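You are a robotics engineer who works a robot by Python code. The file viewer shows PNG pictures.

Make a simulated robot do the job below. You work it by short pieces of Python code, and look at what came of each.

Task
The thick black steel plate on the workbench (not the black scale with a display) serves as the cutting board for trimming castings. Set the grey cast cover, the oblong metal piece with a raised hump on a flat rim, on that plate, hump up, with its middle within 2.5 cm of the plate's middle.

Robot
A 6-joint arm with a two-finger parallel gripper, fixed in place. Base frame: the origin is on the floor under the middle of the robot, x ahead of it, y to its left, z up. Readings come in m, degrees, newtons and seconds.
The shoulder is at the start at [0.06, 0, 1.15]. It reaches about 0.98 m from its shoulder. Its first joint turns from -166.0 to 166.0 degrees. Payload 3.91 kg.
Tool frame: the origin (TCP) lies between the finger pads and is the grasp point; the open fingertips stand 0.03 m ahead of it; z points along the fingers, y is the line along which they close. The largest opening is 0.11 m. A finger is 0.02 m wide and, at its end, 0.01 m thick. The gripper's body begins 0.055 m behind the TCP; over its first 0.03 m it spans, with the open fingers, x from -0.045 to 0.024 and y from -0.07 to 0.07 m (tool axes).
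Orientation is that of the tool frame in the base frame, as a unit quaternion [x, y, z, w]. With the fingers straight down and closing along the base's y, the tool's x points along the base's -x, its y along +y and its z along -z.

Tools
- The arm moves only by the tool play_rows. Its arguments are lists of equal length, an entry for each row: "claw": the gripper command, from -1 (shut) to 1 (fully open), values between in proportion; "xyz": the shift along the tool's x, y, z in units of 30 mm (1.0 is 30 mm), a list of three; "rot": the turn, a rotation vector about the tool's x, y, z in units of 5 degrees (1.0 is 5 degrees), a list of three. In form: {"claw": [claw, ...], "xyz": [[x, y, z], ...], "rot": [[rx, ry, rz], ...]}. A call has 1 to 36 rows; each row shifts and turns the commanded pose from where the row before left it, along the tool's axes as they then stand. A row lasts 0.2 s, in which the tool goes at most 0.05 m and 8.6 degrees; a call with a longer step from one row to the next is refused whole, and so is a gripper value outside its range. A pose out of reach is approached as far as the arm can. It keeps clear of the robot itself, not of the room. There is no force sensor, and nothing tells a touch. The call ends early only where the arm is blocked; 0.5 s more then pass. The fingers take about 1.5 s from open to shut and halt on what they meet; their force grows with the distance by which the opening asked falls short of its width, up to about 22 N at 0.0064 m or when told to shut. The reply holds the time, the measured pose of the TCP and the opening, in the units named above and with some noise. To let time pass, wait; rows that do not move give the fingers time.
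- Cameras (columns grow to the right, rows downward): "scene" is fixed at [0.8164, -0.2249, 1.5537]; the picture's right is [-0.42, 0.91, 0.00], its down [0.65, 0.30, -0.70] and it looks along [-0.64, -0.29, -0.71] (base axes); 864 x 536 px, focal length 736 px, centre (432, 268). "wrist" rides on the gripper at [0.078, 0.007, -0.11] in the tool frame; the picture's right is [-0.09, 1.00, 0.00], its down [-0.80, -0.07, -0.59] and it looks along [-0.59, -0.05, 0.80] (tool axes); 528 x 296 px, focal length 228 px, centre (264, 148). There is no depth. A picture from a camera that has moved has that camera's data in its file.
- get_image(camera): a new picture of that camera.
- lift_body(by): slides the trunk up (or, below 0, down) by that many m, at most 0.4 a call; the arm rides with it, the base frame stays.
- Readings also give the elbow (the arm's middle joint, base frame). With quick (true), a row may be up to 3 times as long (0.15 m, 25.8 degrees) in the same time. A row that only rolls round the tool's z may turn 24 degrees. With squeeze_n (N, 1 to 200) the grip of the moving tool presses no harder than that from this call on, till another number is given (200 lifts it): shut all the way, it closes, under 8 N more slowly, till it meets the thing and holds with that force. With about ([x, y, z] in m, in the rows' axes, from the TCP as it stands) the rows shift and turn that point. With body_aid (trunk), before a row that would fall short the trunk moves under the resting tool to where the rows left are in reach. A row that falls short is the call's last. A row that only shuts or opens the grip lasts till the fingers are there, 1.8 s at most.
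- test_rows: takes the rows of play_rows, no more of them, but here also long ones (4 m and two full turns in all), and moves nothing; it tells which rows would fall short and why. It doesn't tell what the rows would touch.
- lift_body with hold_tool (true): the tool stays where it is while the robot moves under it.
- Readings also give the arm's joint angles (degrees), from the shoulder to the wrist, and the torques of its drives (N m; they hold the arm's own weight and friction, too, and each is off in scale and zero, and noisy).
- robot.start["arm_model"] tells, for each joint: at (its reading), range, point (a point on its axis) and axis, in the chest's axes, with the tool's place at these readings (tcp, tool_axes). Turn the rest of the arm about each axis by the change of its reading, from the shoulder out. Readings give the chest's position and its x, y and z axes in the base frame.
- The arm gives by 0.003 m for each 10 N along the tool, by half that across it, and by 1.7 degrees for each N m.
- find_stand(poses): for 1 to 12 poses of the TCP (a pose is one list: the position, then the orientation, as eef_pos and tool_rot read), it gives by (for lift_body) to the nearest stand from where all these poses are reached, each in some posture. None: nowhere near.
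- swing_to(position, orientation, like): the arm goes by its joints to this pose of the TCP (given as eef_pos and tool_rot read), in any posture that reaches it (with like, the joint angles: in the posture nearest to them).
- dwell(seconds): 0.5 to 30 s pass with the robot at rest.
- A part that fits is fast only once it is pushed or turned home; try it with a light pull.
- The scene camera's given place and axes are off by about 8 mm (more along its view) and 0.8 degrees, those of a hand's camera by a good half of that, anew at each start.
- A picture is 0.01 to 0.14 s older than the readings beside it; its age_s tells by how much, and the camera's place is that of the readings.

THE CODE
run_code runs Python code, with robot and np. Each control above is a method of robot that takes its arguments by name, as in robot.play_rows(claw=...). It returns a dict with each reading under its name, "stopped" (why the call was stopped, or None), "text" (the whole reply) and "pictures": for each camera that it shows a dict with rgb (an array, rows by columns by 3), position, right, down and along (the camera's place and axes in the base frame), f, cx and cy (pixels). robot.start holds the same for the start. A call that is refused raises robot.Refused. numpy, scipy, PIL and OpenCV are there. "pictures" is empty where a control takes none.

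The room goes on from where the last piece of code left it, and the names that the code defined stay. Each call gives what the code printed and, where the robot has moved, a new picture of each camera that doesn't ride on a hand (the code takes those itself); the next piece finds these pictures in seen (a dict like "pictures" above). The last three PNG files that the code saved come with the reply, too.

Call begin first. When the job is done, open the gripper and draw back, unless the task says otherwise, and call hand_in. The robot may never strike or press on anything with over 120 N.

Request:
begin()

```text
The code runs in /workdir/runs/start0.
t: 0.0
eef_pos: [0.0987, -0.4384, 1.1243]
tool_rot: [-0.001, 1.0, 0.0, -0.001]
opening: 0.1098
joint angles: [85.0, 13.1, 0.0, 115.6, 0.0, 51.3, -84.9]
joint torques: [-0.33, -11.91, -0.21, -8.4, -0.2, 0.01, -0.19]
elbow: [0.0705, -0.1263, 1.5307]
trunk travel left (down, up): [-0.575, 0.035]
chest position: [-0.0001, 0.0, 1.1504]
chest axes: [[1.0, -0.0003, 0.0], [0.0003, 1.0, 0.0], [0.0, 0.0, 1.0]]
at 0 s; pictures: scene
```

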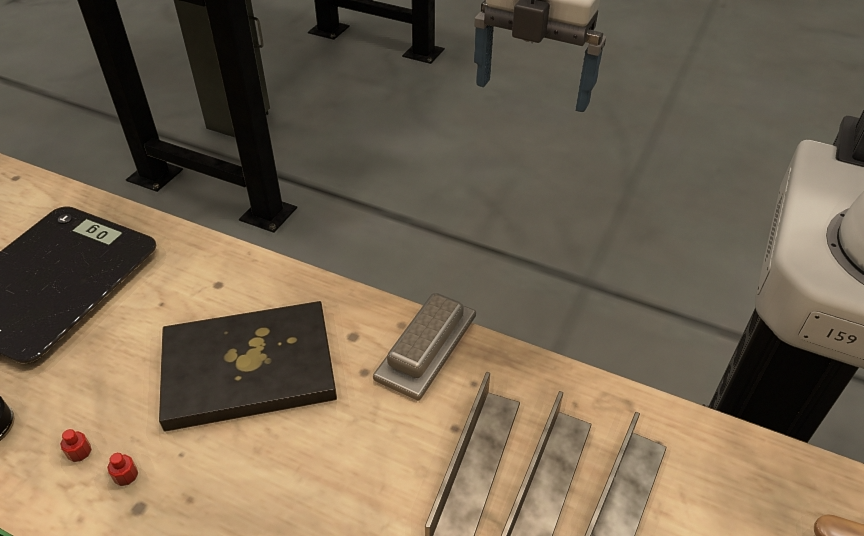

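```python
import numpy as np
from PIL import Image
s=robot.start
for k,v in s.items():
    if k!='pictures': print(k,v)
for k,p in s['pictures'].items():
    print(k,{a:b for a,b in p.items() if a!='rgb'})
r=robot.get_image(camera='wrist')
print(r.keys())
p=r['pictures']['wrist']
print({a:b for a,b in p.items() if a!='rgb'})
Image.fromarray(p['rgb']).resize((1056,592),Image.LANCZOS).save('w.png')
im=Image.fromarray(s['pictures']['scene']['rgb'])
im.crop((130,260,530,460)).resize((1600,800),Image.LANCZOS).save('c.png')
```

```text
stopped None
text t: 0.0
eef_pos: [0.0987, -0.4384, 1.1243]
tool_rot: [-0.001, 1.0, 0.0, -0.001]
opening: 0.1098
joint angles: [85.0, 13.1, 0.0, 115.6, 0.0, 51.3, -84.9]
joint torques: [-0.33, -11.91, -0.21, -8.4, -0.2, 0.01, -0.19]
elbow: [0.0705, -0.1263, 1.5307]
trunk travel left (down, up): [-0.575, 0.035]
chest position: [-0.0001, 0.0, 1.1504]
chest axes: [[1.0, -0.0003, 0.0], [0.0003, 1.0, 0.0], [0.0, 0.0, 1.0]]
t 0.0
eef_pos [0.0987, -0.4384, 1.1243]
tool_rot [-0.001, 1.0, 0.0, -0.001]
opening 0.1098
joint angles [85.0, 13.1, 0.0, 115.6, 0.0, 51.3, -84.9]
joint torques [-0.33, -11.91, -0.21, -8.4, -0.2, 0.01, -0.19]
elbow [0.0705, -0.1263, 1.5307]
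trunk travel left (down, up) [-0.575, 0.035]
chest position [-0.0001, 0.0, 1.1504]
chest axes [[1.0, -0.0003, 0.0], [0.0003, 1.0, 0.0], [0.0, 0.0, 1.0]]
arm_model {'at': [84.96, 13.09, 0.0, 115.56, 0.0, 51.35, -84.94], 'range': [[-164.0, 164.0], [-84.0, 118.0], [0.0, 0.0], [2.0, 147.0], [-164.0, 164.0], [-115.0, 115.0], [-172.0, 172.0]], 'point': [[0.06, 0.0, -0.1598], [0.06, 0.0, 0.0002], [0.0624, -0.027, 0.117], [0.0712, -0.1269, 0.3812], [0.0814, -0.2425, 0.3368], [0.0987, -0.4382, 0.1796], [0.0987, -0.4382, 0.1096]], 'axis': [[0.0, 0.0, -1.0], [0.9961, 0.0878, 0.0], [0.0, 0.0, 0.0], [0.9961, 0.0878, 0.0], [0.0685, -0.7779, -0.6246], [0.9961, 0.0878, -0.0001], [-0.0001, 0.0, -1.0]], 'slides': [False, False, False, False, False, False, False], 'tcp': [0.0987, -0.4382, -0.0254], 'tool_axes': [[-1.0, 0.0004, 0.0001], [0.0004, 1.0, 0.0], [-0.0001, 0.0, -1.0]]}
scene {'position': array([ 0.8164, -0.2249,  1.5537]), 'right': array([-0.4197,  0.9077,  0.    ]), 'down': array([ 0.6483,  0.2998, -0.6999]), 'along': array([-0.6353, -0.2937, -0.7143]), 'f': 736.3, 'cx': 432.0, 'cy': 268.0, 'age_s': 0.037}
wrist {'position': array([ 0.0211, -0.4306,  1.2347]), 'right': array([ 0.0881,  0.9962, -0.0011]), 'down': array([ 0.8012, -0.0702,  0.5943]), 'along': array([ 0.5919, -0.0532, -0.8042]), 'f': 227.5, 'cx': 264.0, 'cy': 148.0, 'age_s': 0.017}
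dict_keys(['stopped', 'text', 'taken', 'pictures'])
{'position': array([ 0.0211, -0.4306,  1.2347]), 'right': array([ 0.0881,  0.9962, -0.0011]), 'down': array([ 0.8012, -0.0702,  0.5943]), 'along': array([ 0.5919, -0.0532, -0.8042]), 'f': 227.5, 'cx': 264.0, 'cy': 148.0, 'age_s': 0.017}
at 0 s; pictures: w.png, c.png
```

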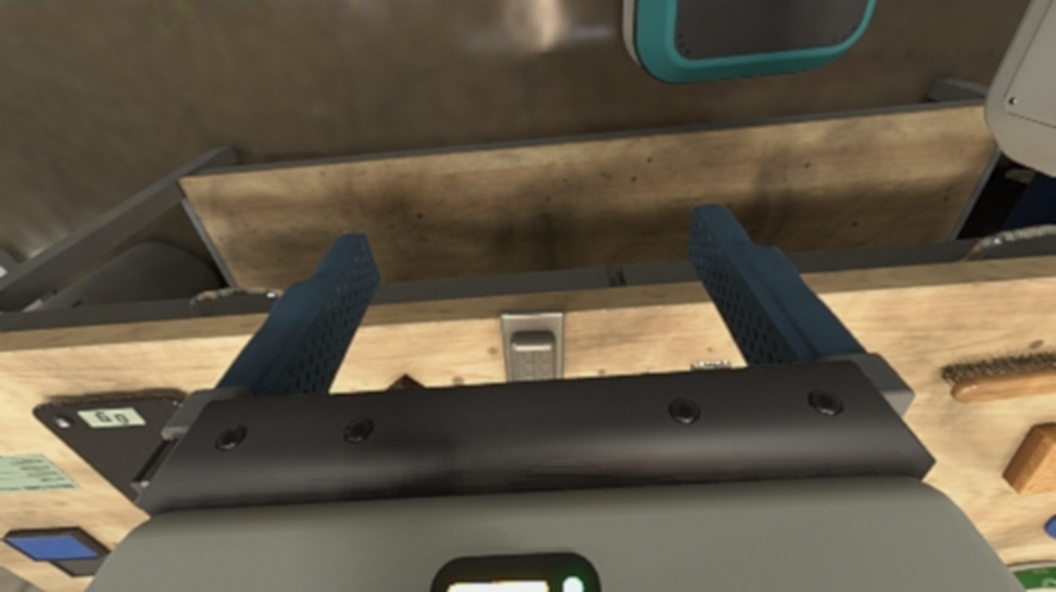

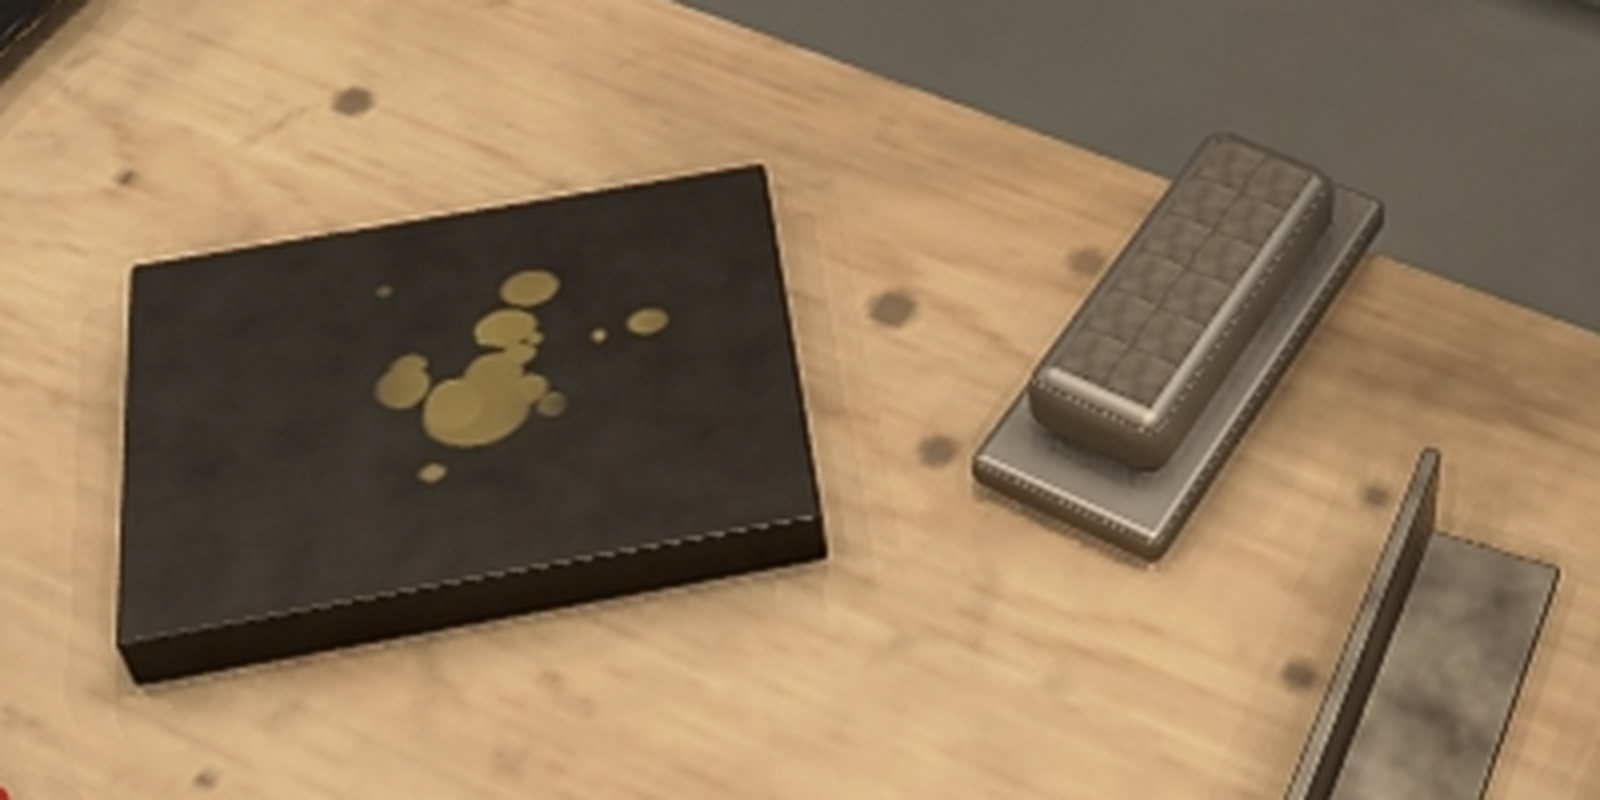

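```python
from scipy.spatial.transform import Rotation as R
def ray(p,u,v):
    d=p['along']+p['right']*(u-p['cx'])/p['f']+p['down']*(v-p['cy'])/p['f']
    return np.array(p['position']),d/np.linalg.norm(d)
def tri(*obs):
    A=np.zeros((3,3));b=np.zeros(3)
    rs=[ray(*o) for o in obs]
    for o,d in rs:
        M=np.eye(3)-np.outer(d,d);A+=M;b+=M@o
    x=np.linalg.solve(A,b)
    return x,[np.linalg.norm(np.cross(x-o,d)) for o,d in rs]
def onz(p,u,v,z):
    o,d=ray(p,u,v);return o+d*(z-o[2])/d[2]
def proj(p,X):
    d=np.array(X)-p['position'];z=d@p['along']
    return np.array([p['cx']+p['f']*(d@p['right'])/z,p['cy']+p['f']*(d@p['down'])/z])
np.set_printoptions(precision=4,suppress=True)
S0=s['pictures']['scene'];W0=p
print(tri((S0,476,311),(W0,282,157)))
print(tri((S0,321,301.5),(W0,203,187)))
for z in (0.85,0.9,0.95):
  print(z,[onz(S0,*q,z) for q in [(476,311),(419,394),(374,376),(321,301.5),(163,327),(160,421),(335,389)]])
```

```text
(array([ 0.2842, -0.418 ,  0.9078]), [np.float64(0.003177179488140678), np.float64(0.003177179488140796)])
(array([ 0.348 , -0.5847,  0.9095]), [np.float64(0.00012685744656994855), np.float64(0.00012685744656971328)])
0.85 [array([ 0.2363, -0.4317,  0.85  ]), array([ 0.3803, -0.4429,  0.85  ]), array([ 0.3796, -0.5016,  0.85  ]), array([ 0.3047, -0.6181,  0.85  ]), array([ 0.4236, -0.7741,  0.85  ]), array([ 0.5336, -0.6888,  0.85  ]), array([ 0.4146, -0.5338,  0.85  ])]
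0.9 [array([ 0.2775, -0.417 ,  0.9   ]), array([ 0.4112, -0.4274,  0.9   ]), array([ 0.4106, -0.4819,  0.9   ]), array([ 0.3411, -0.5901,  0.9   ]), array([ 0.4515, -0.7351,  0.9   ]), array([ 0.5537, -0.6558,  0.9   ]), array([ 0.4432, -0.5118,  0.9   ])]
0.95 [array([ 0.3187, -0.4023,  0.95  ]), array([ 0.4422, -0.4119,  0.95  ]), array([ 0.4416, -0.4623,  0.95  ]), array([ 0.3774, -0.5622,  0.95  ]), array([ 0.4794, -0.6961,  0.95  ]), array([ 0.5738, -0.6228,  0.95  ]), array([ 0.4717, -0.4899,  0.95  ])]
at 0 s; pictures: none, as the robot has not moved
```

```python
state={'r':robot.start,'claw':1.0}
def pose():
    r=state['r'];return np.array(r['eef_pos']),R.from_quat(r['tool_rot'])
def Rdown(yaw=0,tilt=0):
    return R.from_euler('z',yaw,degrees=True)*R.from_euler('y',tilt,degrees=True)*R.from_quat([0,1,0,0])
def mkrows(P,Q,claw,step=0.025,astep=5,smooth=True):
    p0,q0=pose();P=np.array(P,float)
    rv=(q0.inv()*Q).as_rotvec()
    n=int(max(1,np.ceil(np.linalg.norm(P-p0)/step),np.ceil(np.degrees(np.linalg.norm(rv))/astep)))
    if smooth and n>1:
        w=np.array([0.33,0.67]+[1]*(n-1)+[0.67,0.33])
    else: w=np.ones(n)
    w=w/w.sum()
    xyz=[];rot=[];q=q0
    for a in w:
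        xyz.append((q.inv().apply((P-p0)*a)/0.03).tolist())
        rot.append((np.degrees(rv*a)/5).tolist())
        q=q*R.from_rotvec(rv*a)
    return dict(claw=[claw]*len(w),xyz=xyz,rot=rot)
def show(r):
    print({k:r[k] for k in ['t','eef_pos','tool_rot','opening','joint angles','joint torques','stopped'] if k in r})
def move(P,Q=None,claw=None,step=0.025,astep=5,**kw):
    if Q is None: Q=pose()[1]
    if claw is None: claw=state['claw']
    state['claw']=claw
    r=robot.play_rows(**mkrows(P,Q,claw,step,astep),**kw)
    state['r']=r;show(r);return r
def wrist(name='w.png',sc=3):
    p=robot.get_image(camera='wrist')['pictures']['wrist']
    Image.fromarray(p['rgb']).resize((528*sc,296*sc),Image.LANCZOS).save(name);return p
def scene():
    return robot.get_image(camera='scene')['pictures']['scene']
def crop(p,box,sc,name):
    Image.fromarray(p['rgb']).crop(box).resize(((box[2]-box[0])*sc,(box[3]-box[1])*sc),Image.LANCZOS).save(name)
print(robot.test_rows(**mkrows([0.33,-0.45,1.08],Rdown(),1))['text'])
move([0.33,-0.45,1.08],Rdown())
W1=wrist('w1.png')
```

```text
every row is in reach
{'t': 3.1, 'eef_pos': [0.3272, -0.4524, 1.0809], 'tool_rot': [0.0, 1.0, 0.0, -0.001], 'opening': 0.1098, 'joint angles': [59.3, 26.9, 0.0, 102.2, 0.0, 51.0, -59.3], 'joint torques': [-0.18, -17.23, -0.33, -8.23, -0.12, -0.02, -0.2], 'stopped': None}
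at 3 s; pictures: scene, w1.png
```

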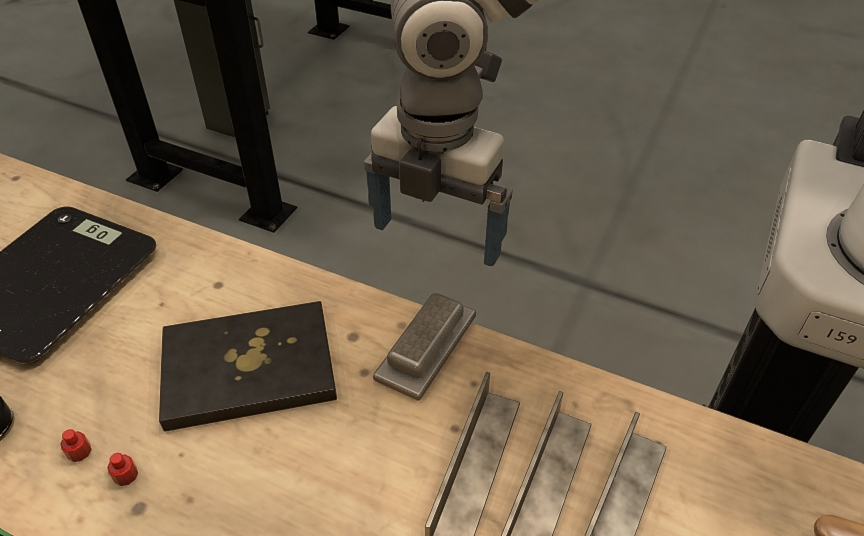

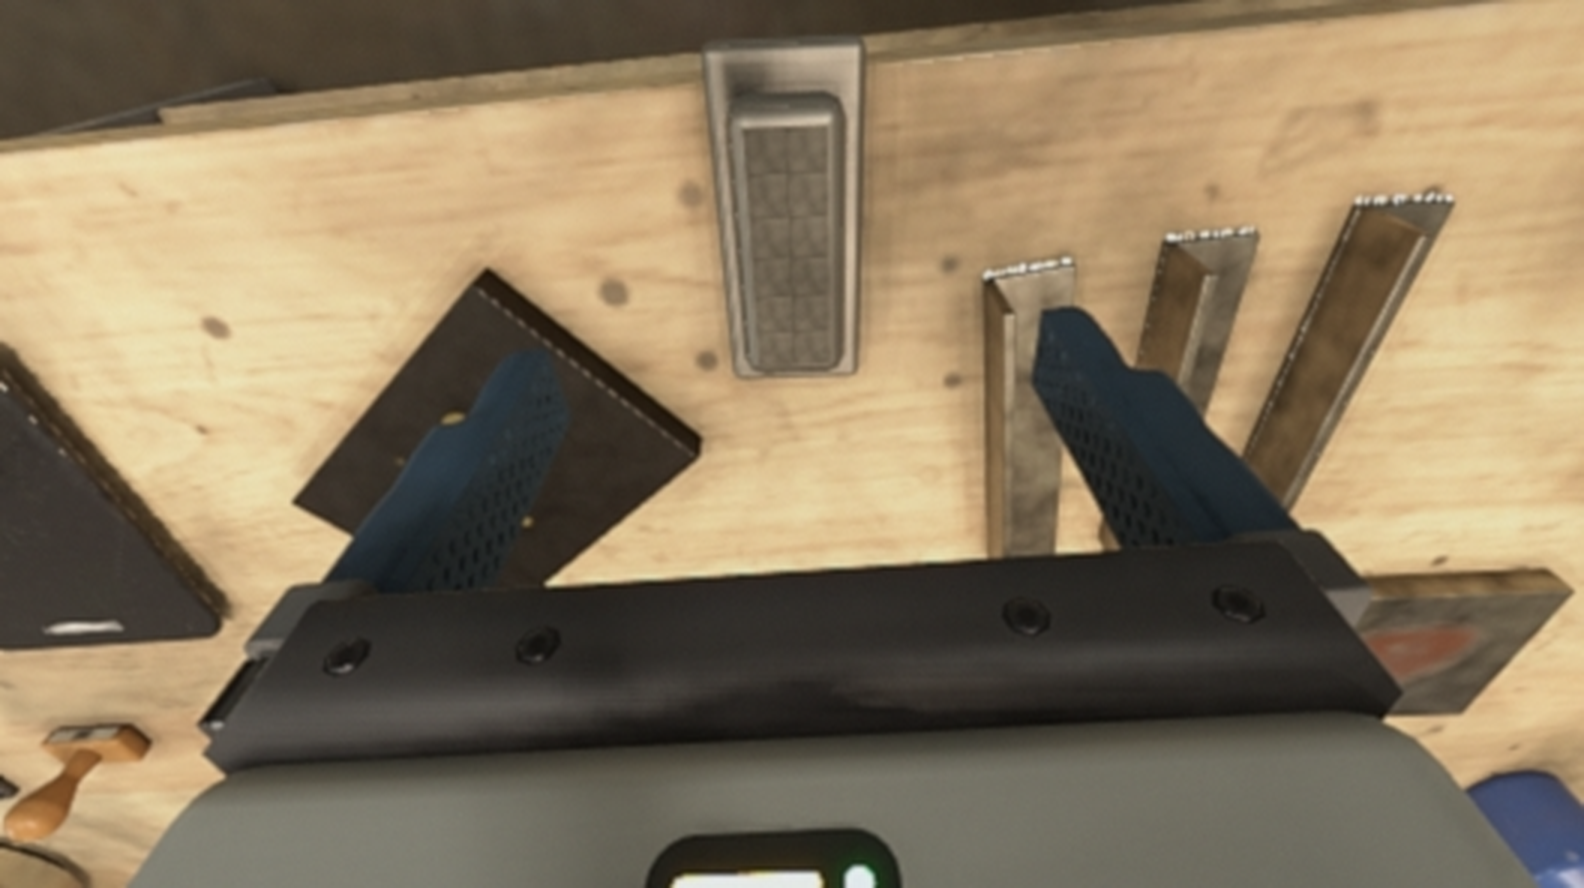

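```python
move([0.45,-0.62,1.08],Rdown())
W2=wrist('w2.png')
```

```text
{'t': 6.0, 'eef_pos': [0.4515, -0.6178, 1.0804], 'tool_rot': [-0.001, 1.0, 0.001, -0.001], 'opening': 0.1098, 'joint angles': [57.7, 58.7, 0.0, 43.4, 0.0, 78.0, -57.6], 'joint torques': [0.1, -27.08, -0.43, -9.33, -0.14, -0.06, -0.19], 'stopped': None}
at 6 s; pictures: scene, w2.png
```

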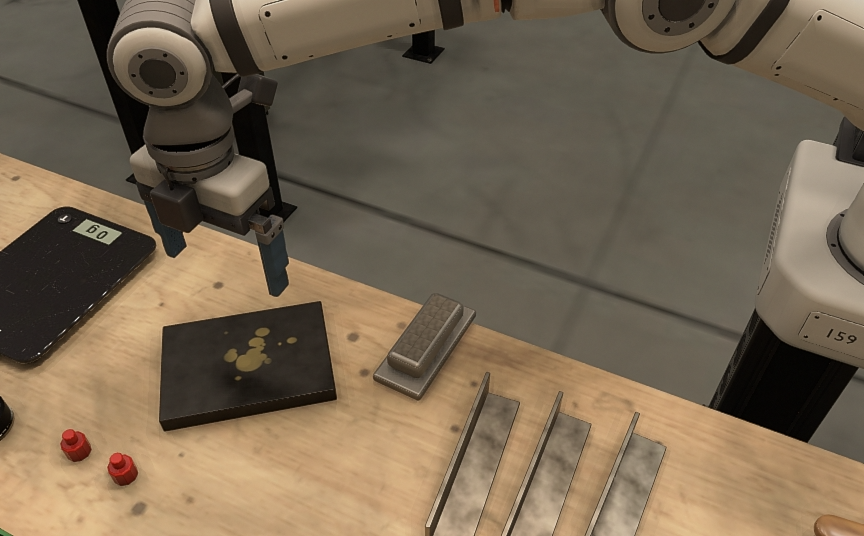

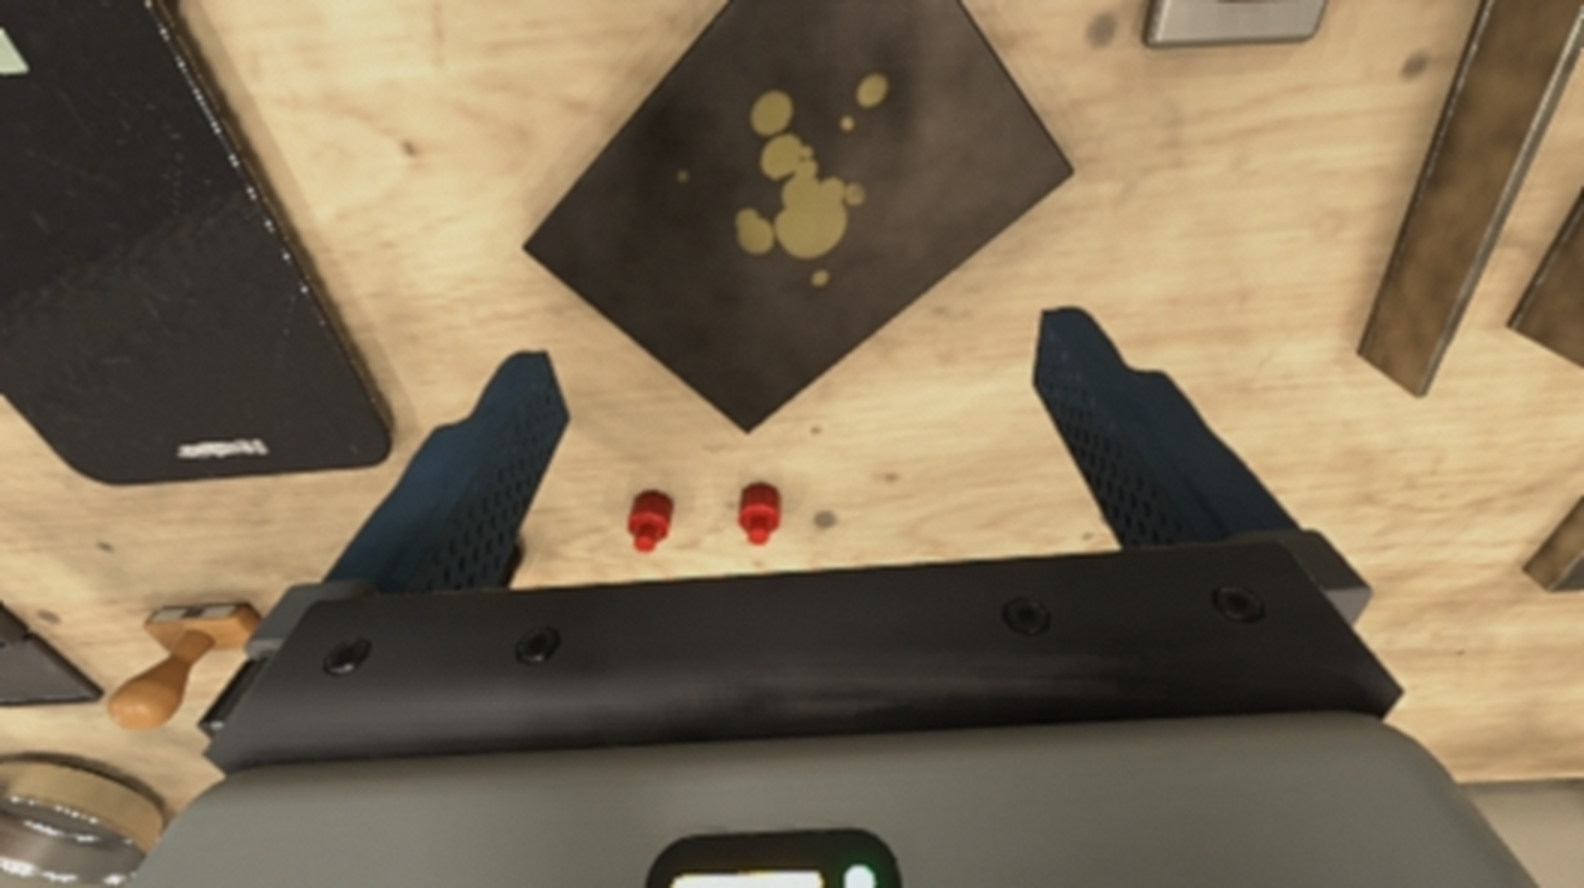

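```python
move([0.385,-0.62,1.08],Rdown())
W3=wrist('w3.png')
move([0.31,-0.52,1.04],Rdown())
W4=wrist('w4.png')
```

```text
{'t': 7.7, 'eef_pos': [0.3868, -0.6214, 1.0787], 'tool_rot': [-0.001, 1.0, 0.0, -0.001], 'opening': 0.1098, 'joint angles': [62.3, 52.2, 0.0, 56.3, 0.0, 71.5, -62.3], 'joint torques': [-0.67, -24.71, -0.11, -9.76, -0.29, 0.06, -0.13], 'stopped': None}
{'t': 9.9, 'eef_pos': [0.3093, -0.5185, 1.0403], 'tool_rot': [0.003, 1.0, 0.0, 0.002], 'opening': 0.1098, 'joint angles': [64.4, 35.9, 0.0, 93.6, 0.4, 50.3, -64.3], 'joint torques': [-0.32, -20.22, -0.61, -7.98, -0.2, 0.01, -0.23], 'stopped': None}
at 10 s; pictures: scene, w3.png, w4.png
```

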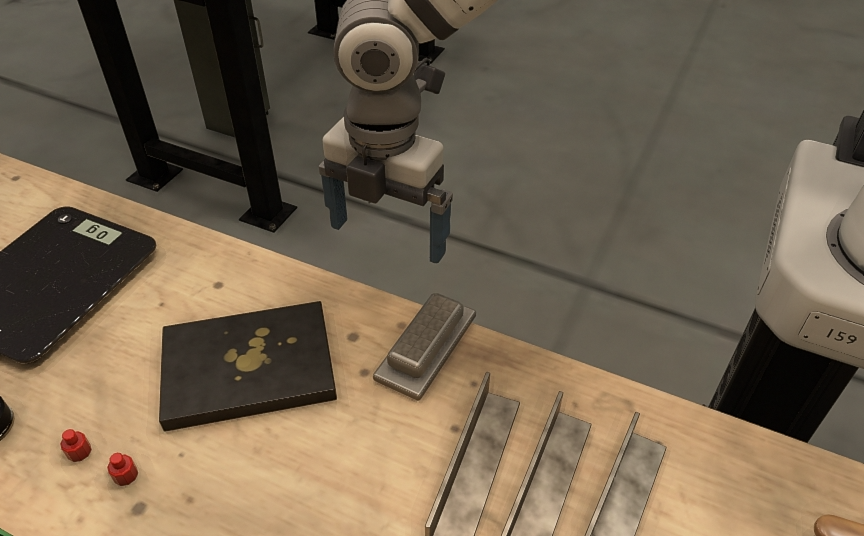

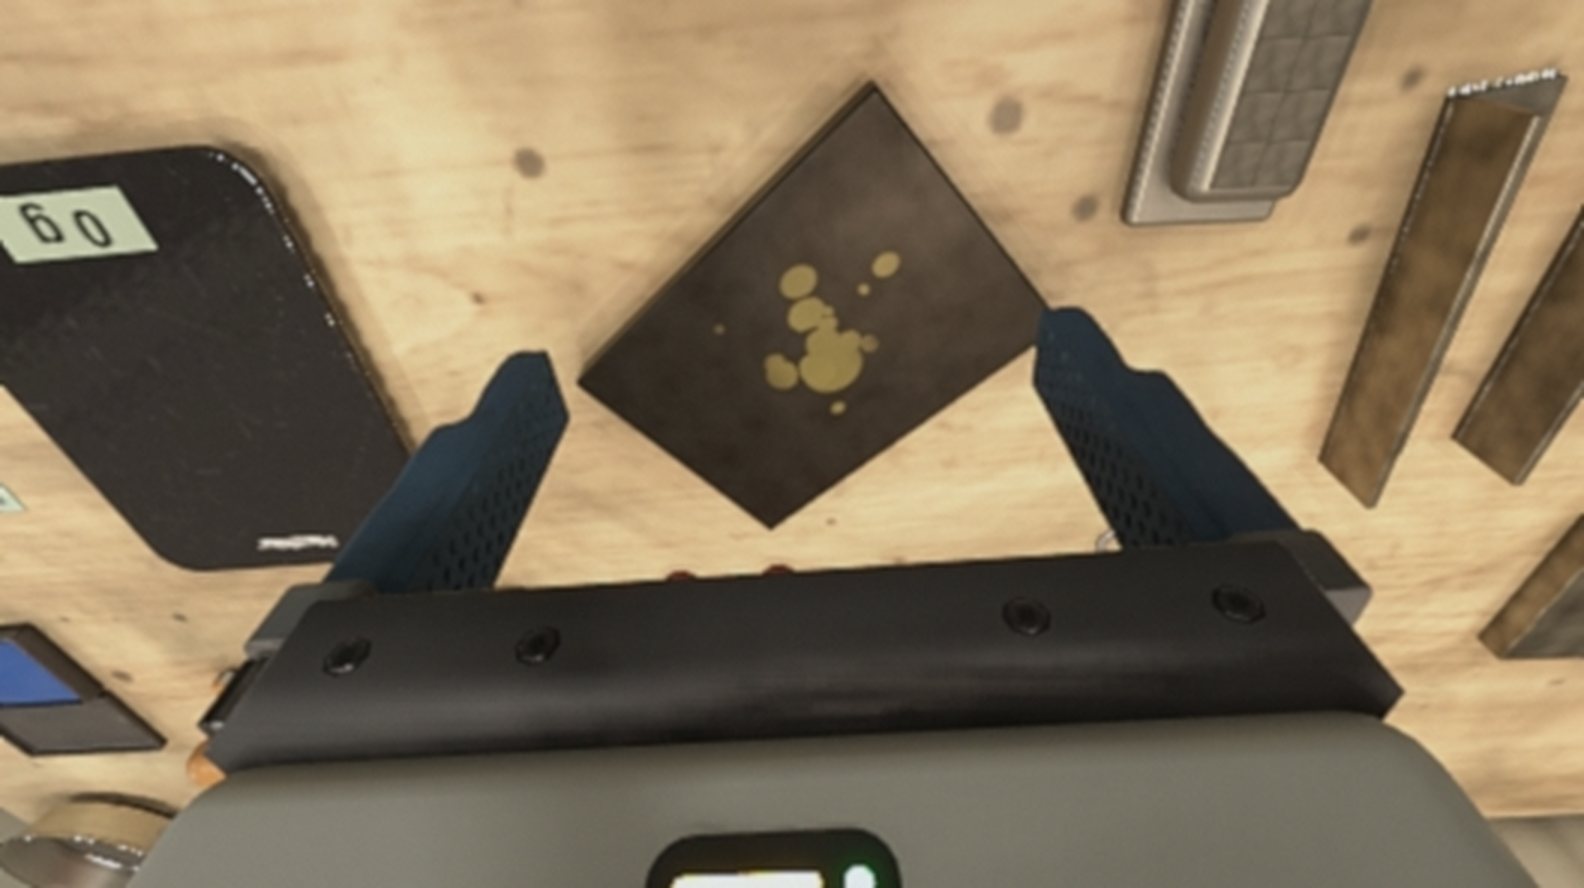

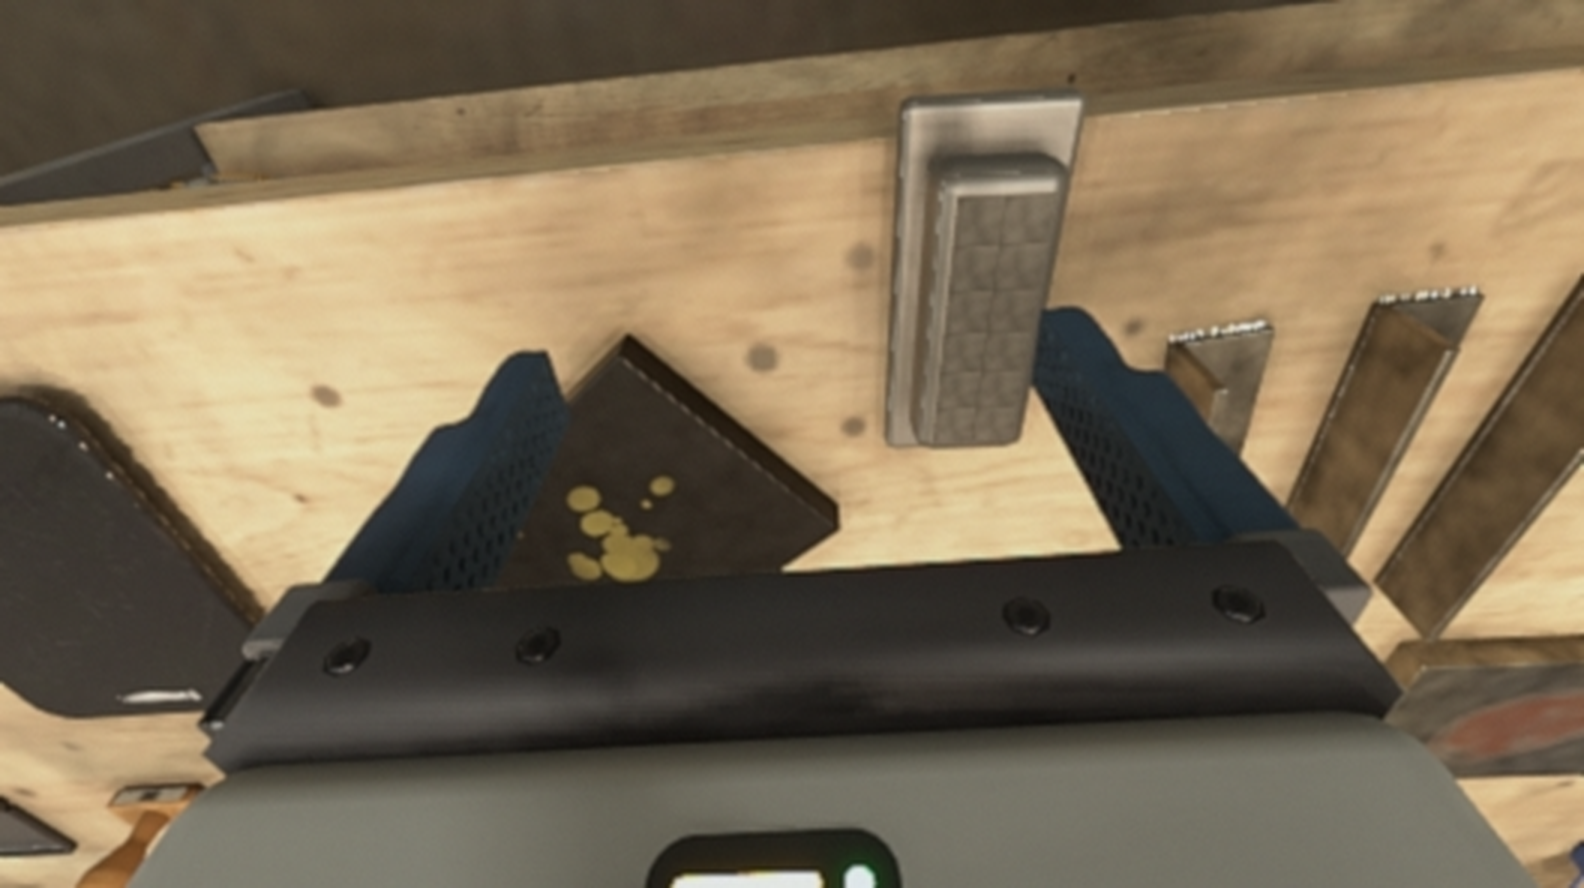

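```python
from scipy.optimize import least_squares
cams={'S':S0,'1':W1,'2':W2,'3':W3,'4':W4}
F={
'K1':{'S':(893,309),'1':(614,292),'3':(1006,115),'4':(762,357)},
'K2':{'S':(936,451),'1':(707,360),'2':(1101,30),'3':(1085,207),'4':(853,426)},
'K3':{'S':(352,101),'1':(215,327),'3':(528,162),'4':(326,396)},
'K4':{'S':(1376,495),'1':(950,264),'3':(1412,76),'4':(1133,326)},
'K5':{'S':(1299,675),'1':(953,380),'2':(1413,66),'3':(1359,234)},
'K6':{'S':(127,178),'1':(202,429),'2':(408,148),'3':(478,298),'4':(300,498)},
'P1':{'S':(647,321),'2':(872,90),'3':(886,264),'4':(661,485)},
'P2':{'S':(529,288),'2':(772,112),'3':(798,281),'4':(583,498)},
'P3':{'S':(432,473),'2':(820,278),'3':(838,407),'1':(527,521)},
'A':{'S':(764,165),'1':(477,285),'3':(873,92),'4':(620,354)},
'B':{'S':(134,267),'1':(294,501),'2':(524,246),'3':(579,382)},
'C':{'S':(119,644),'2':(748,433),'3':(771,529)},
'D':{'S':(818,517),'1':(699,455),'2':(1074,172),'4':(838,528)},
'H1':{'S':(1222,140),'1':(742,127),'4':(957,195)},
'H2':{'S':(1310,175),'1':(830,125),'4':(1055,193)},
'H3':{'S':(1058,368),'3':(1210,188)},
'H4':{'S':(1152,403),'3':(1290,185)},
'R1':{'1':(706,48),'4':(905,103)},
'R2':{'S':(1382,205),'1':(862,44),'4':(1082,99)},
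'R3':{'S':(975,463),'1':(737,377),'2':(1150,45),'3':(1128,224),'4':(889,446)},
'R4':{'S':(1160,542),'1':(856,374),'2':(1314,38),'3':(1272,217)},
}
def px(c,q): return np.array([130+q[0]/4,260+q[1]/4]) if c=='S' else np.array(q)/3
names=list(F)
X0=np.array([tri(*[(cams[c],*px(c,q)) for c,q in F[n].items()])[0] for n in names])
def adj(p,d):
    M=np.array([p['right'],p['down'],p['along']]).T
    M2=M@R.from_rotvec(d[3:]).as_matrix()
    q=dict(p);q['position']=p['position']+M@d[:3];q['right'],q['down'],q['along']=M2.T;return q
def res(x):
    cs={c:adj(p,x[:6] if c=='S' else x[6:12]) for c,p in cams.items()}
    X=x[12:].reshape(-1,3);o=[]
    for n,P in zip(names,X):
        for c,q in F[n].items(): o+=list((proj(cs[c],P)-px(c,q))/(0.5 if n[0] not in 'HR' else 1.2))
    o+=list(x[:3]/0.006)+list(x[3:6]/0.01)+list(x[6:9]/0.003)+list(x[9:12]/0.006)
    zk=X[:6,2];o+=list((zk-zk.mean())/0.0003);zp=X[6:13,2];o+=list((zp-zp.mean())/0.0003)
    return np.array(o)
sol=least_squares(res,np.r_[np.zeros(12),X0.ravel()],x_scale=0.01)
print(np.sqrt(np.mean(sol.fun**2)),sol.x[:12])
PT=dict(zip(names,sol.x[12:].reshape(-1,3)))
for n,a in zip(names,X0): print(n,PT[n],a)
dS,dW=sol.x[:6],sol.x[6:12]
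pc=np.mean([PT[k] for k in 'ABCD'],0);print('plate',pc)
print('hump',np.mean([PT['H%d'%k] for k in range(1,5)],0),'rim',np.mean([PT['R%d'%k] for k in range(1,5)],0))
```

```text
0.8431099663374512 [-0.     -0.001  -0.0009  0.0077 -0.0083 -0.0032 -0.0011 -0.0007 -0.0017
  0.0046 -0.0083  0.0055]
K1 [ 0.3672 -0.5397  0.8997] [ 0.3708 -0.5354  0.8965]
K2 [ 0.4063 -0.5036  0.8998] [ 0.4097 -0.4992  0.8968]
K3 [ 0.3661 -0.7313  0.8998] [ 0.3697 -0.7246  0.901 ]
K4 [ 0.3684 -0.3881  0.8998] [ 0.3717 -0.3824  0.8956]
K5 [ 0.4293 -0.3845  0.8996] [ 0.4321 -0.3782  0.8954]
K6 [ 0.4208 -0.7729  0.8999] [ 0.4241 -0.7658  0.902 ]
P1 [ 0.4146 -0.5894  0.9199] [ 0.4177 -0.5852  0.9183]
P2 [ 0.4184 -0.6259  0.9199] [ 0.4215 -0.6216  0.9189]
P3 [ 0.4826 -0.6126  0.9198] [ 0.4859 -0.6078  0.9188]
A [ 0.3502 -0.5916  0.9194] [ 0.3536 -0.5876  0.9163]
B [ 0.4582 -0.7313  0.9194] [ 0.4614 -0.7257  0.919 ]
C [ 0.5589 -0.6533  0.9195] [ 0.5617 -0.6482  0.918 ]
D [ 0.45   -0.5134  0.9194] [ 0.4536 -0.5087  0.9167]
H1 [ 0.2975 -0.4682  0.9353] [ 0.3007 -0.4637  0.9301]
H2 [ 0.2998 -0.4386  0.9364] [ 0.3029 -0.4336  0.9309]
H3 [ 0.3908 -0.473   0.9348] [ 0.3933 -0.4663  0.9295]
H4 [ 0.3919 -0.4449  0.936 ] [ 0.3943 -0.4379  0.9309]
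R1 [ 0.2757 -0.4803  0.9044] [ 0.2789 -0.4781  0.9024]
R2 [ 0.2795 -0.4244  0.9096] [ 0.2822 -0.4192  0.903 ]
R3 [ 0.4115 -0.4886  0.9094] [ 0.4149 -0.4841  0.9065]
R4 [ 0.4143 -0.4316  0.9102] [ 0.4171 -0.4261  0.9065]
plate [ 0.4543 -0.6224  0.9194]
hump [ 0.345  -0.4562  0.9356] rim [ 0.3453 -0.4562  0.9084]
at 10 s; pictures: none, as the robot has not moved
```

```python
G=np.array([0.345,-0.4562]);YAW=-3.3
move([*G,1.0],Rdown(YAW),claw=0.4,step=0.02)
move([*G,0.985],Rdown(YAW),step=0.01)
W5=wrist('w5.png')
from PIL import ImageDraw
def overlay(p,pts,name,sc=3):
    im=Image.fromarray(p['rgb']).resize((p['rgb'].shape[1]*sc,p['rgb'].shape[0]*sc),Image.LANCZOS);d=ImageDraw.Draw(im)
    for P in pts:
        u,v=proj(p,P)*sc;d.ellipse([u-4,v-4,u+4,v+4],outline=(255,0,0),width=2)
    im.save(name)
P,Q=pose()
tips=[P+Q.apply([a,b*state['r']['opening']/2,0.03]) for a in(-.01,.01) for b in (-1,1)]
overlay(adj(W5,dW),[PT[k] for k in PT if k[0] in 'HR']+tips,'w5.png')
crop(scene(),(300,180,560,440),4,'c.png')
```

```text
{'t': 11.9, 'eef_pos': [0.3461, -0.4555, 0.9995], 'tool_rot': [0.026, 1.0, -0.002, 0.002], 'opening': 0.0767, 'joint angles': [57.9, 35.3, 0.0, 102.7, 0.1, 41.7, -55.0], 'joint torques': [0.5, -18.77, -0.3, -7.8, -0.1, 0.11, -0.25], 'stopped': None}
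{'t': 13.3, 'eef_pos': [0.3459, -0.4576, 0.9847], 'tool_rot': [0.03, 1.0, 0.003, -0.001], 'opening': 0.0767, 'joint angles': [58.1, 37.0, 0.0, 102.4, 0.2, 40.8, -54.7], 'joint torques': [-0.35, -19.13, -0.22, -7.33, -0.21, -0.06, -0.17], 'stopped': None}
at 13 s; pictures: scene, w5.png, c.png
```

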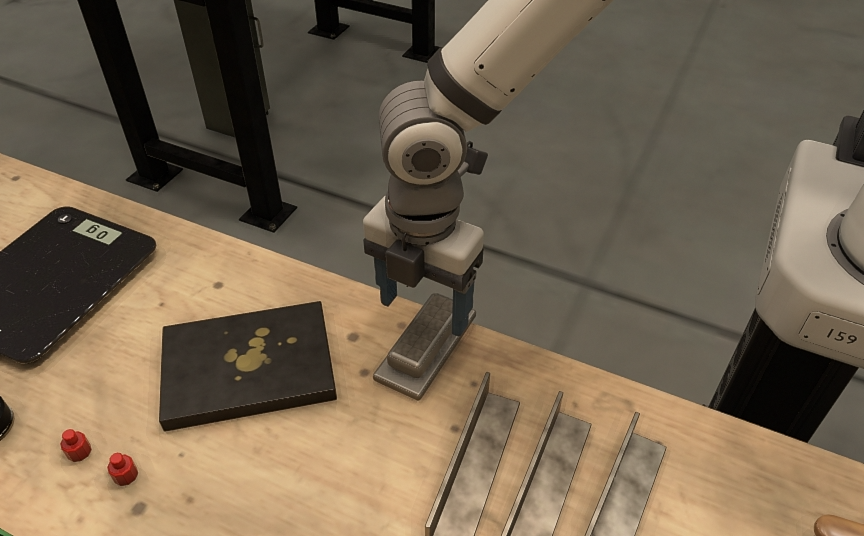

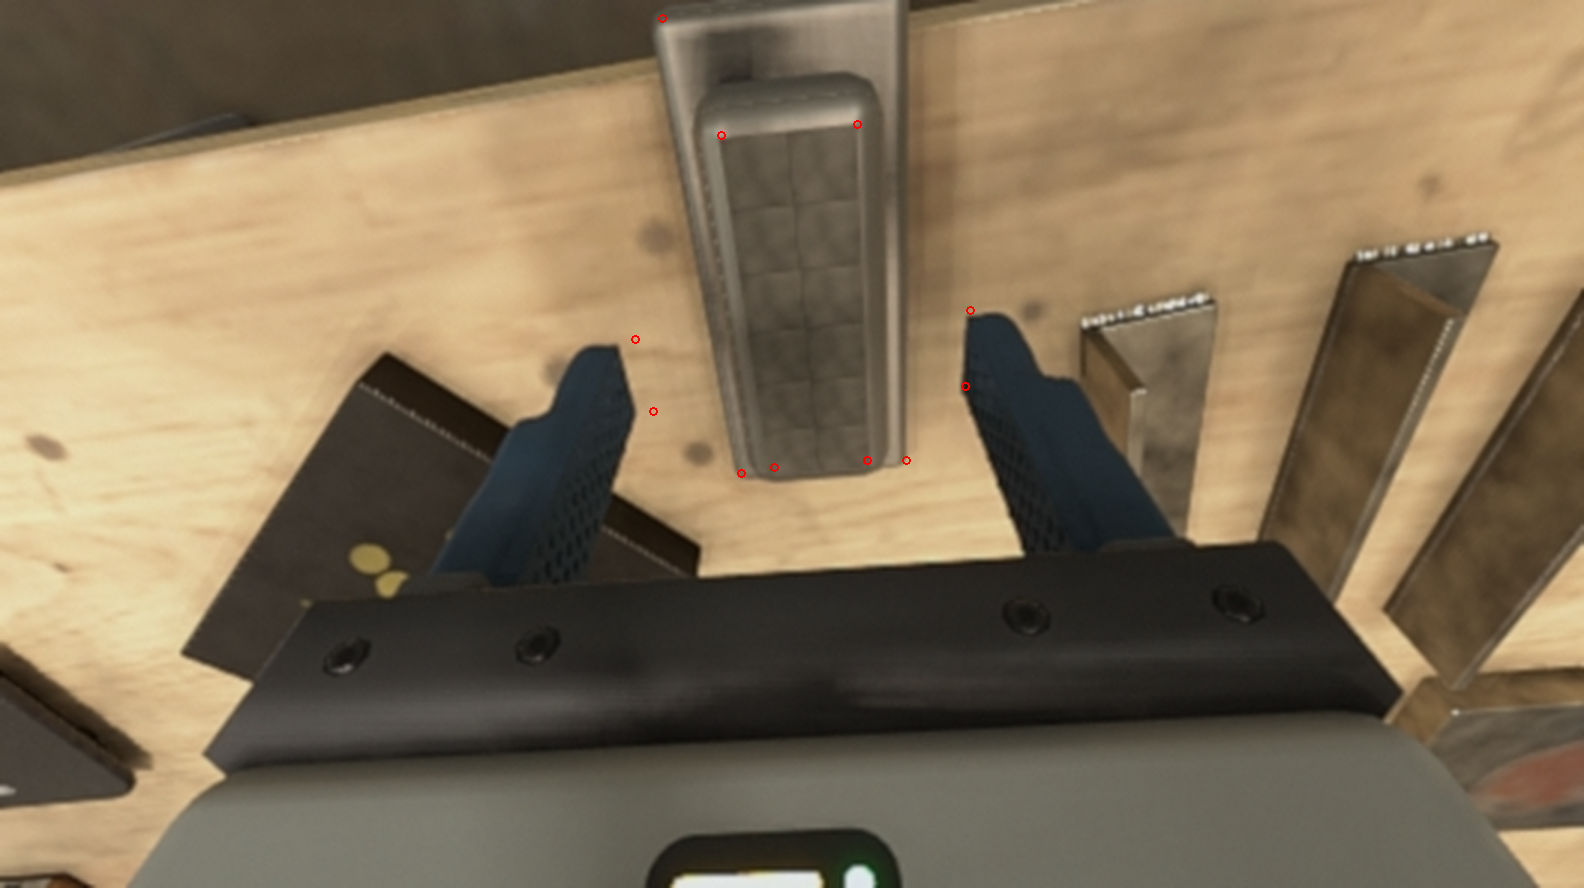

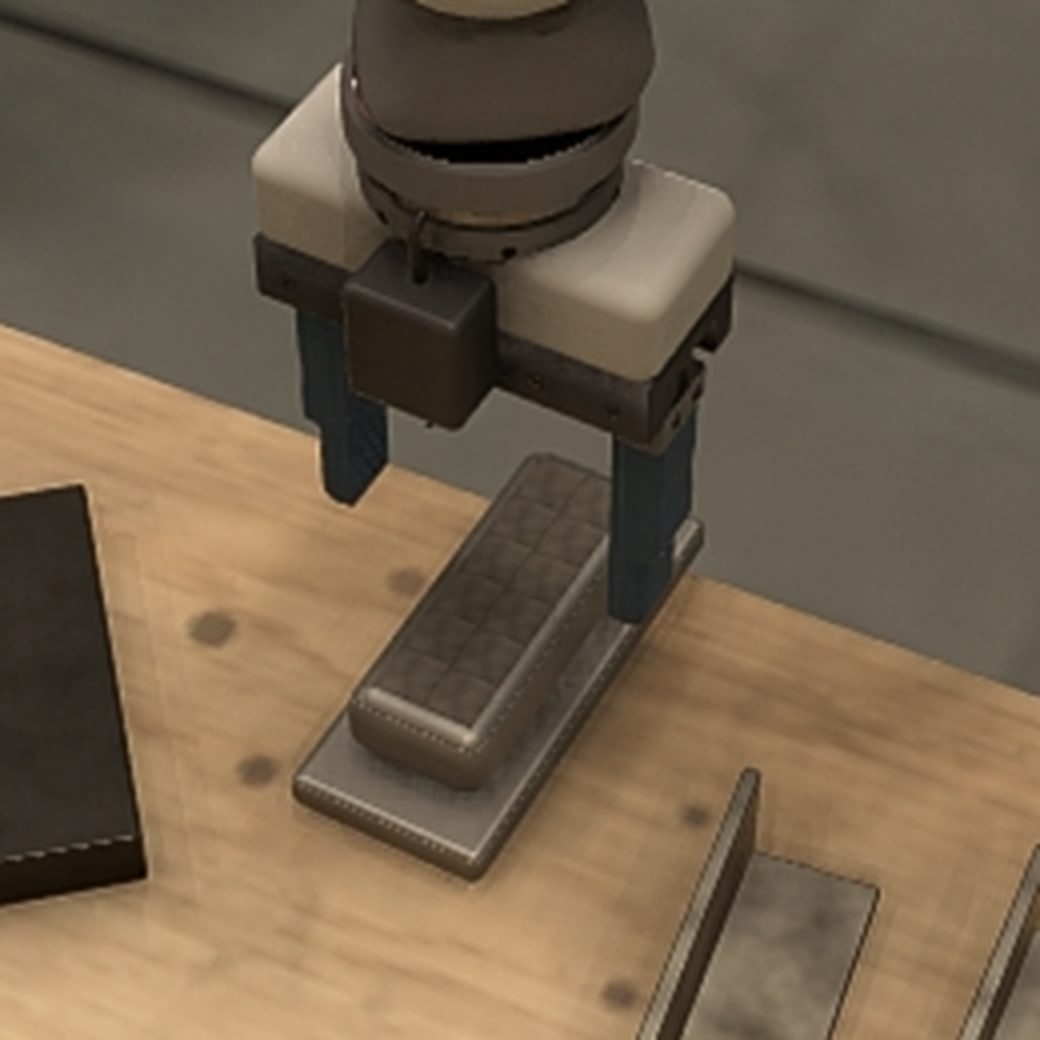

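```python
move([G[0],G[1]+0.0007,0.9445],Rdown(YAW),step=0.008)
W6=wrist('w6.png')
crop(scene(),(330,240,530,440),5,'c.png')
```

```text
{'t': 15.5, 'eef_pos': [0.3434, -0.4567, 0.9452], 'tool_rot': [0.031, 1.0, -0.002, 0.003], 'opening': 0.0767, 'joint angles': [58.1, 40.8, 0.0, 103.4, 0.1, 35.6, -54.7], 'joint torques': [0.15, -19.47, -0.61, -7.3, -0.18, 0.05, -0.27], 'stopped': None}
at 16 s; pictures: scene, w6.png, c.png
```

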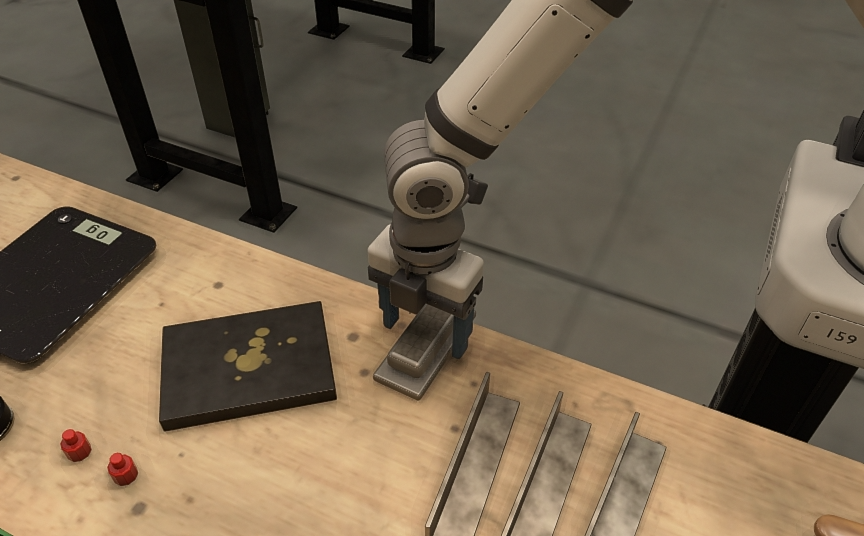

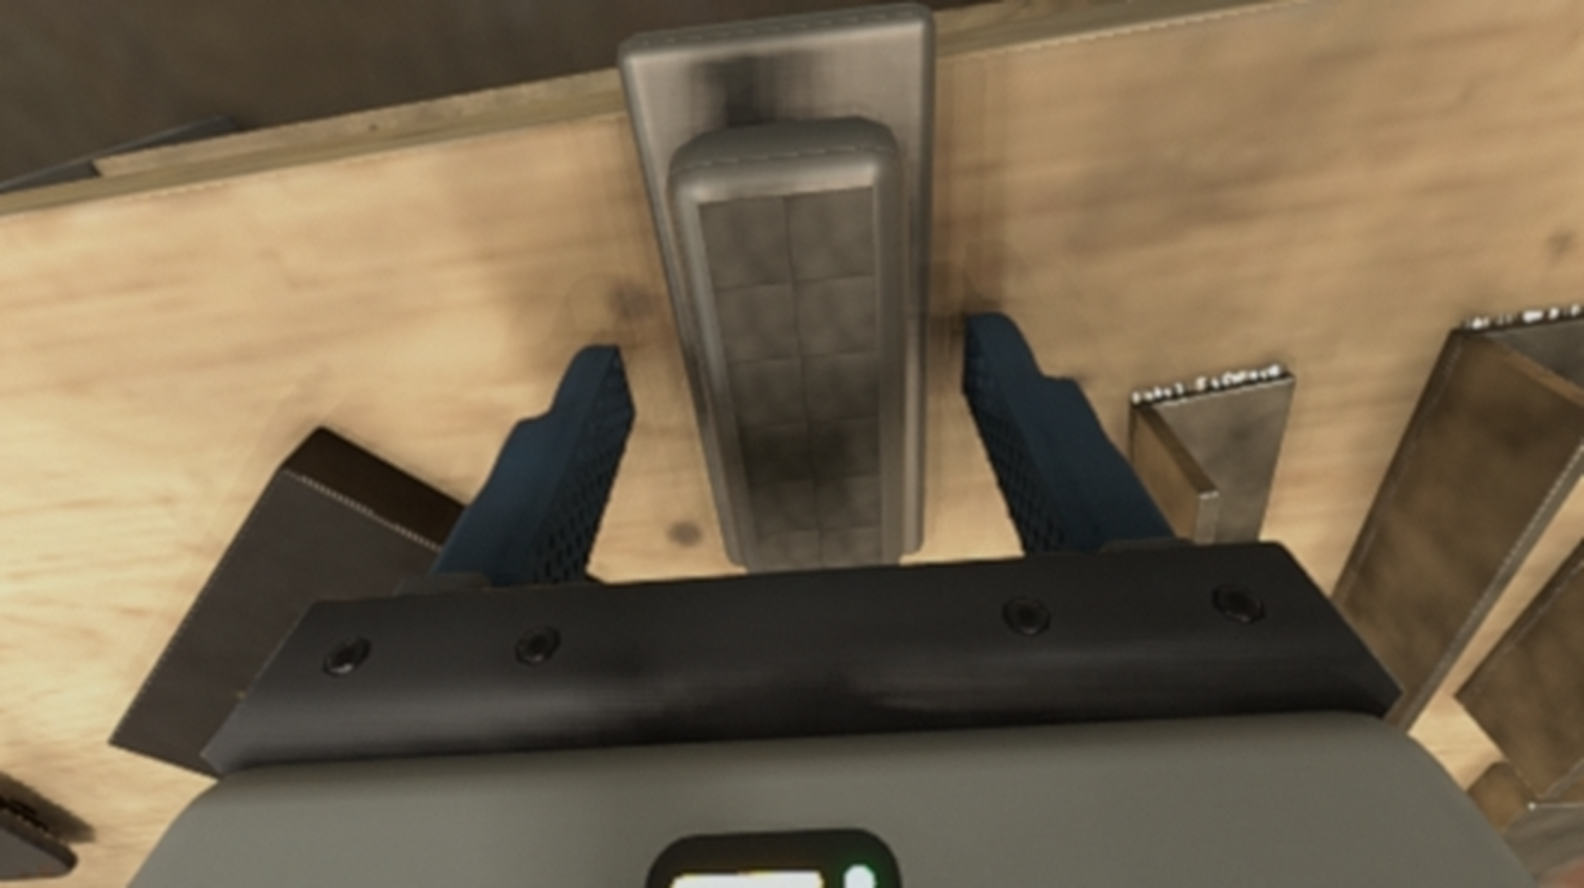

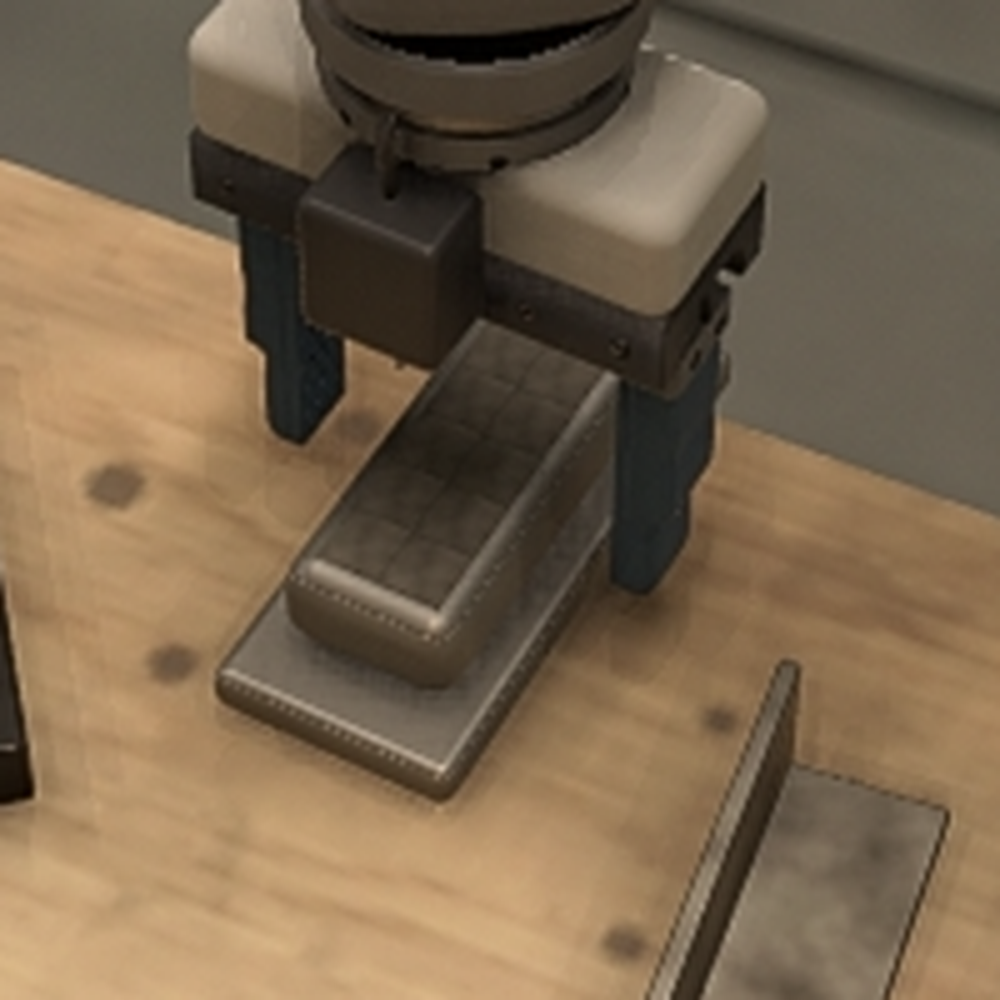

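```python
move([0.345,-0.4555,0.944],Rdown(YAW),step=0.008)
def grip(c,n=2,**kw):
    state['claw']=c
    r=robot.play_rows(claw=[c]*n,xyz=[[0,0,0]]*n,rot=[[0,0,0]]*n,**kw);state['r']=r;show(r);return r
grip(-1,4)
Pg,Qg=pose()
W7=wrist('w7.png')
crop(scene(),(330,240,530,440),5,'c.png')
```

```text
{'t': 16.2, 'eef_pos': [0.3454, -0.454, 0.9451], 'tool_rot': [0.031, 1.0, -0.002, 0.003], 'opening': 0.0767, 'joint angles': [57.9, 40.7, 0.0, 103.6, 0.1, 35.4, -54.4], 'joint torques': [-0.41, -20.33, -0.25, -6.97, -0.22, 0.02, -0.17], 'stopped': None}
{'t': 17.7, 'eef_pos': [0.3459, -0.4542, 0.9449], 'tool_rot': [0.027, 1.0, 0.001, -0.004], 'opening': 0.044, 'joint angles': [57.7, 41.0, 0.0, 103.1, -0.6, 36.2, -54.1], 'joint torques': [0.45, -19.86, -0.22, -6.76, 0.25, -0.28, -0.39], 'stopped': None}
at 18 s; pictures: scene, w7.png, c.png
```

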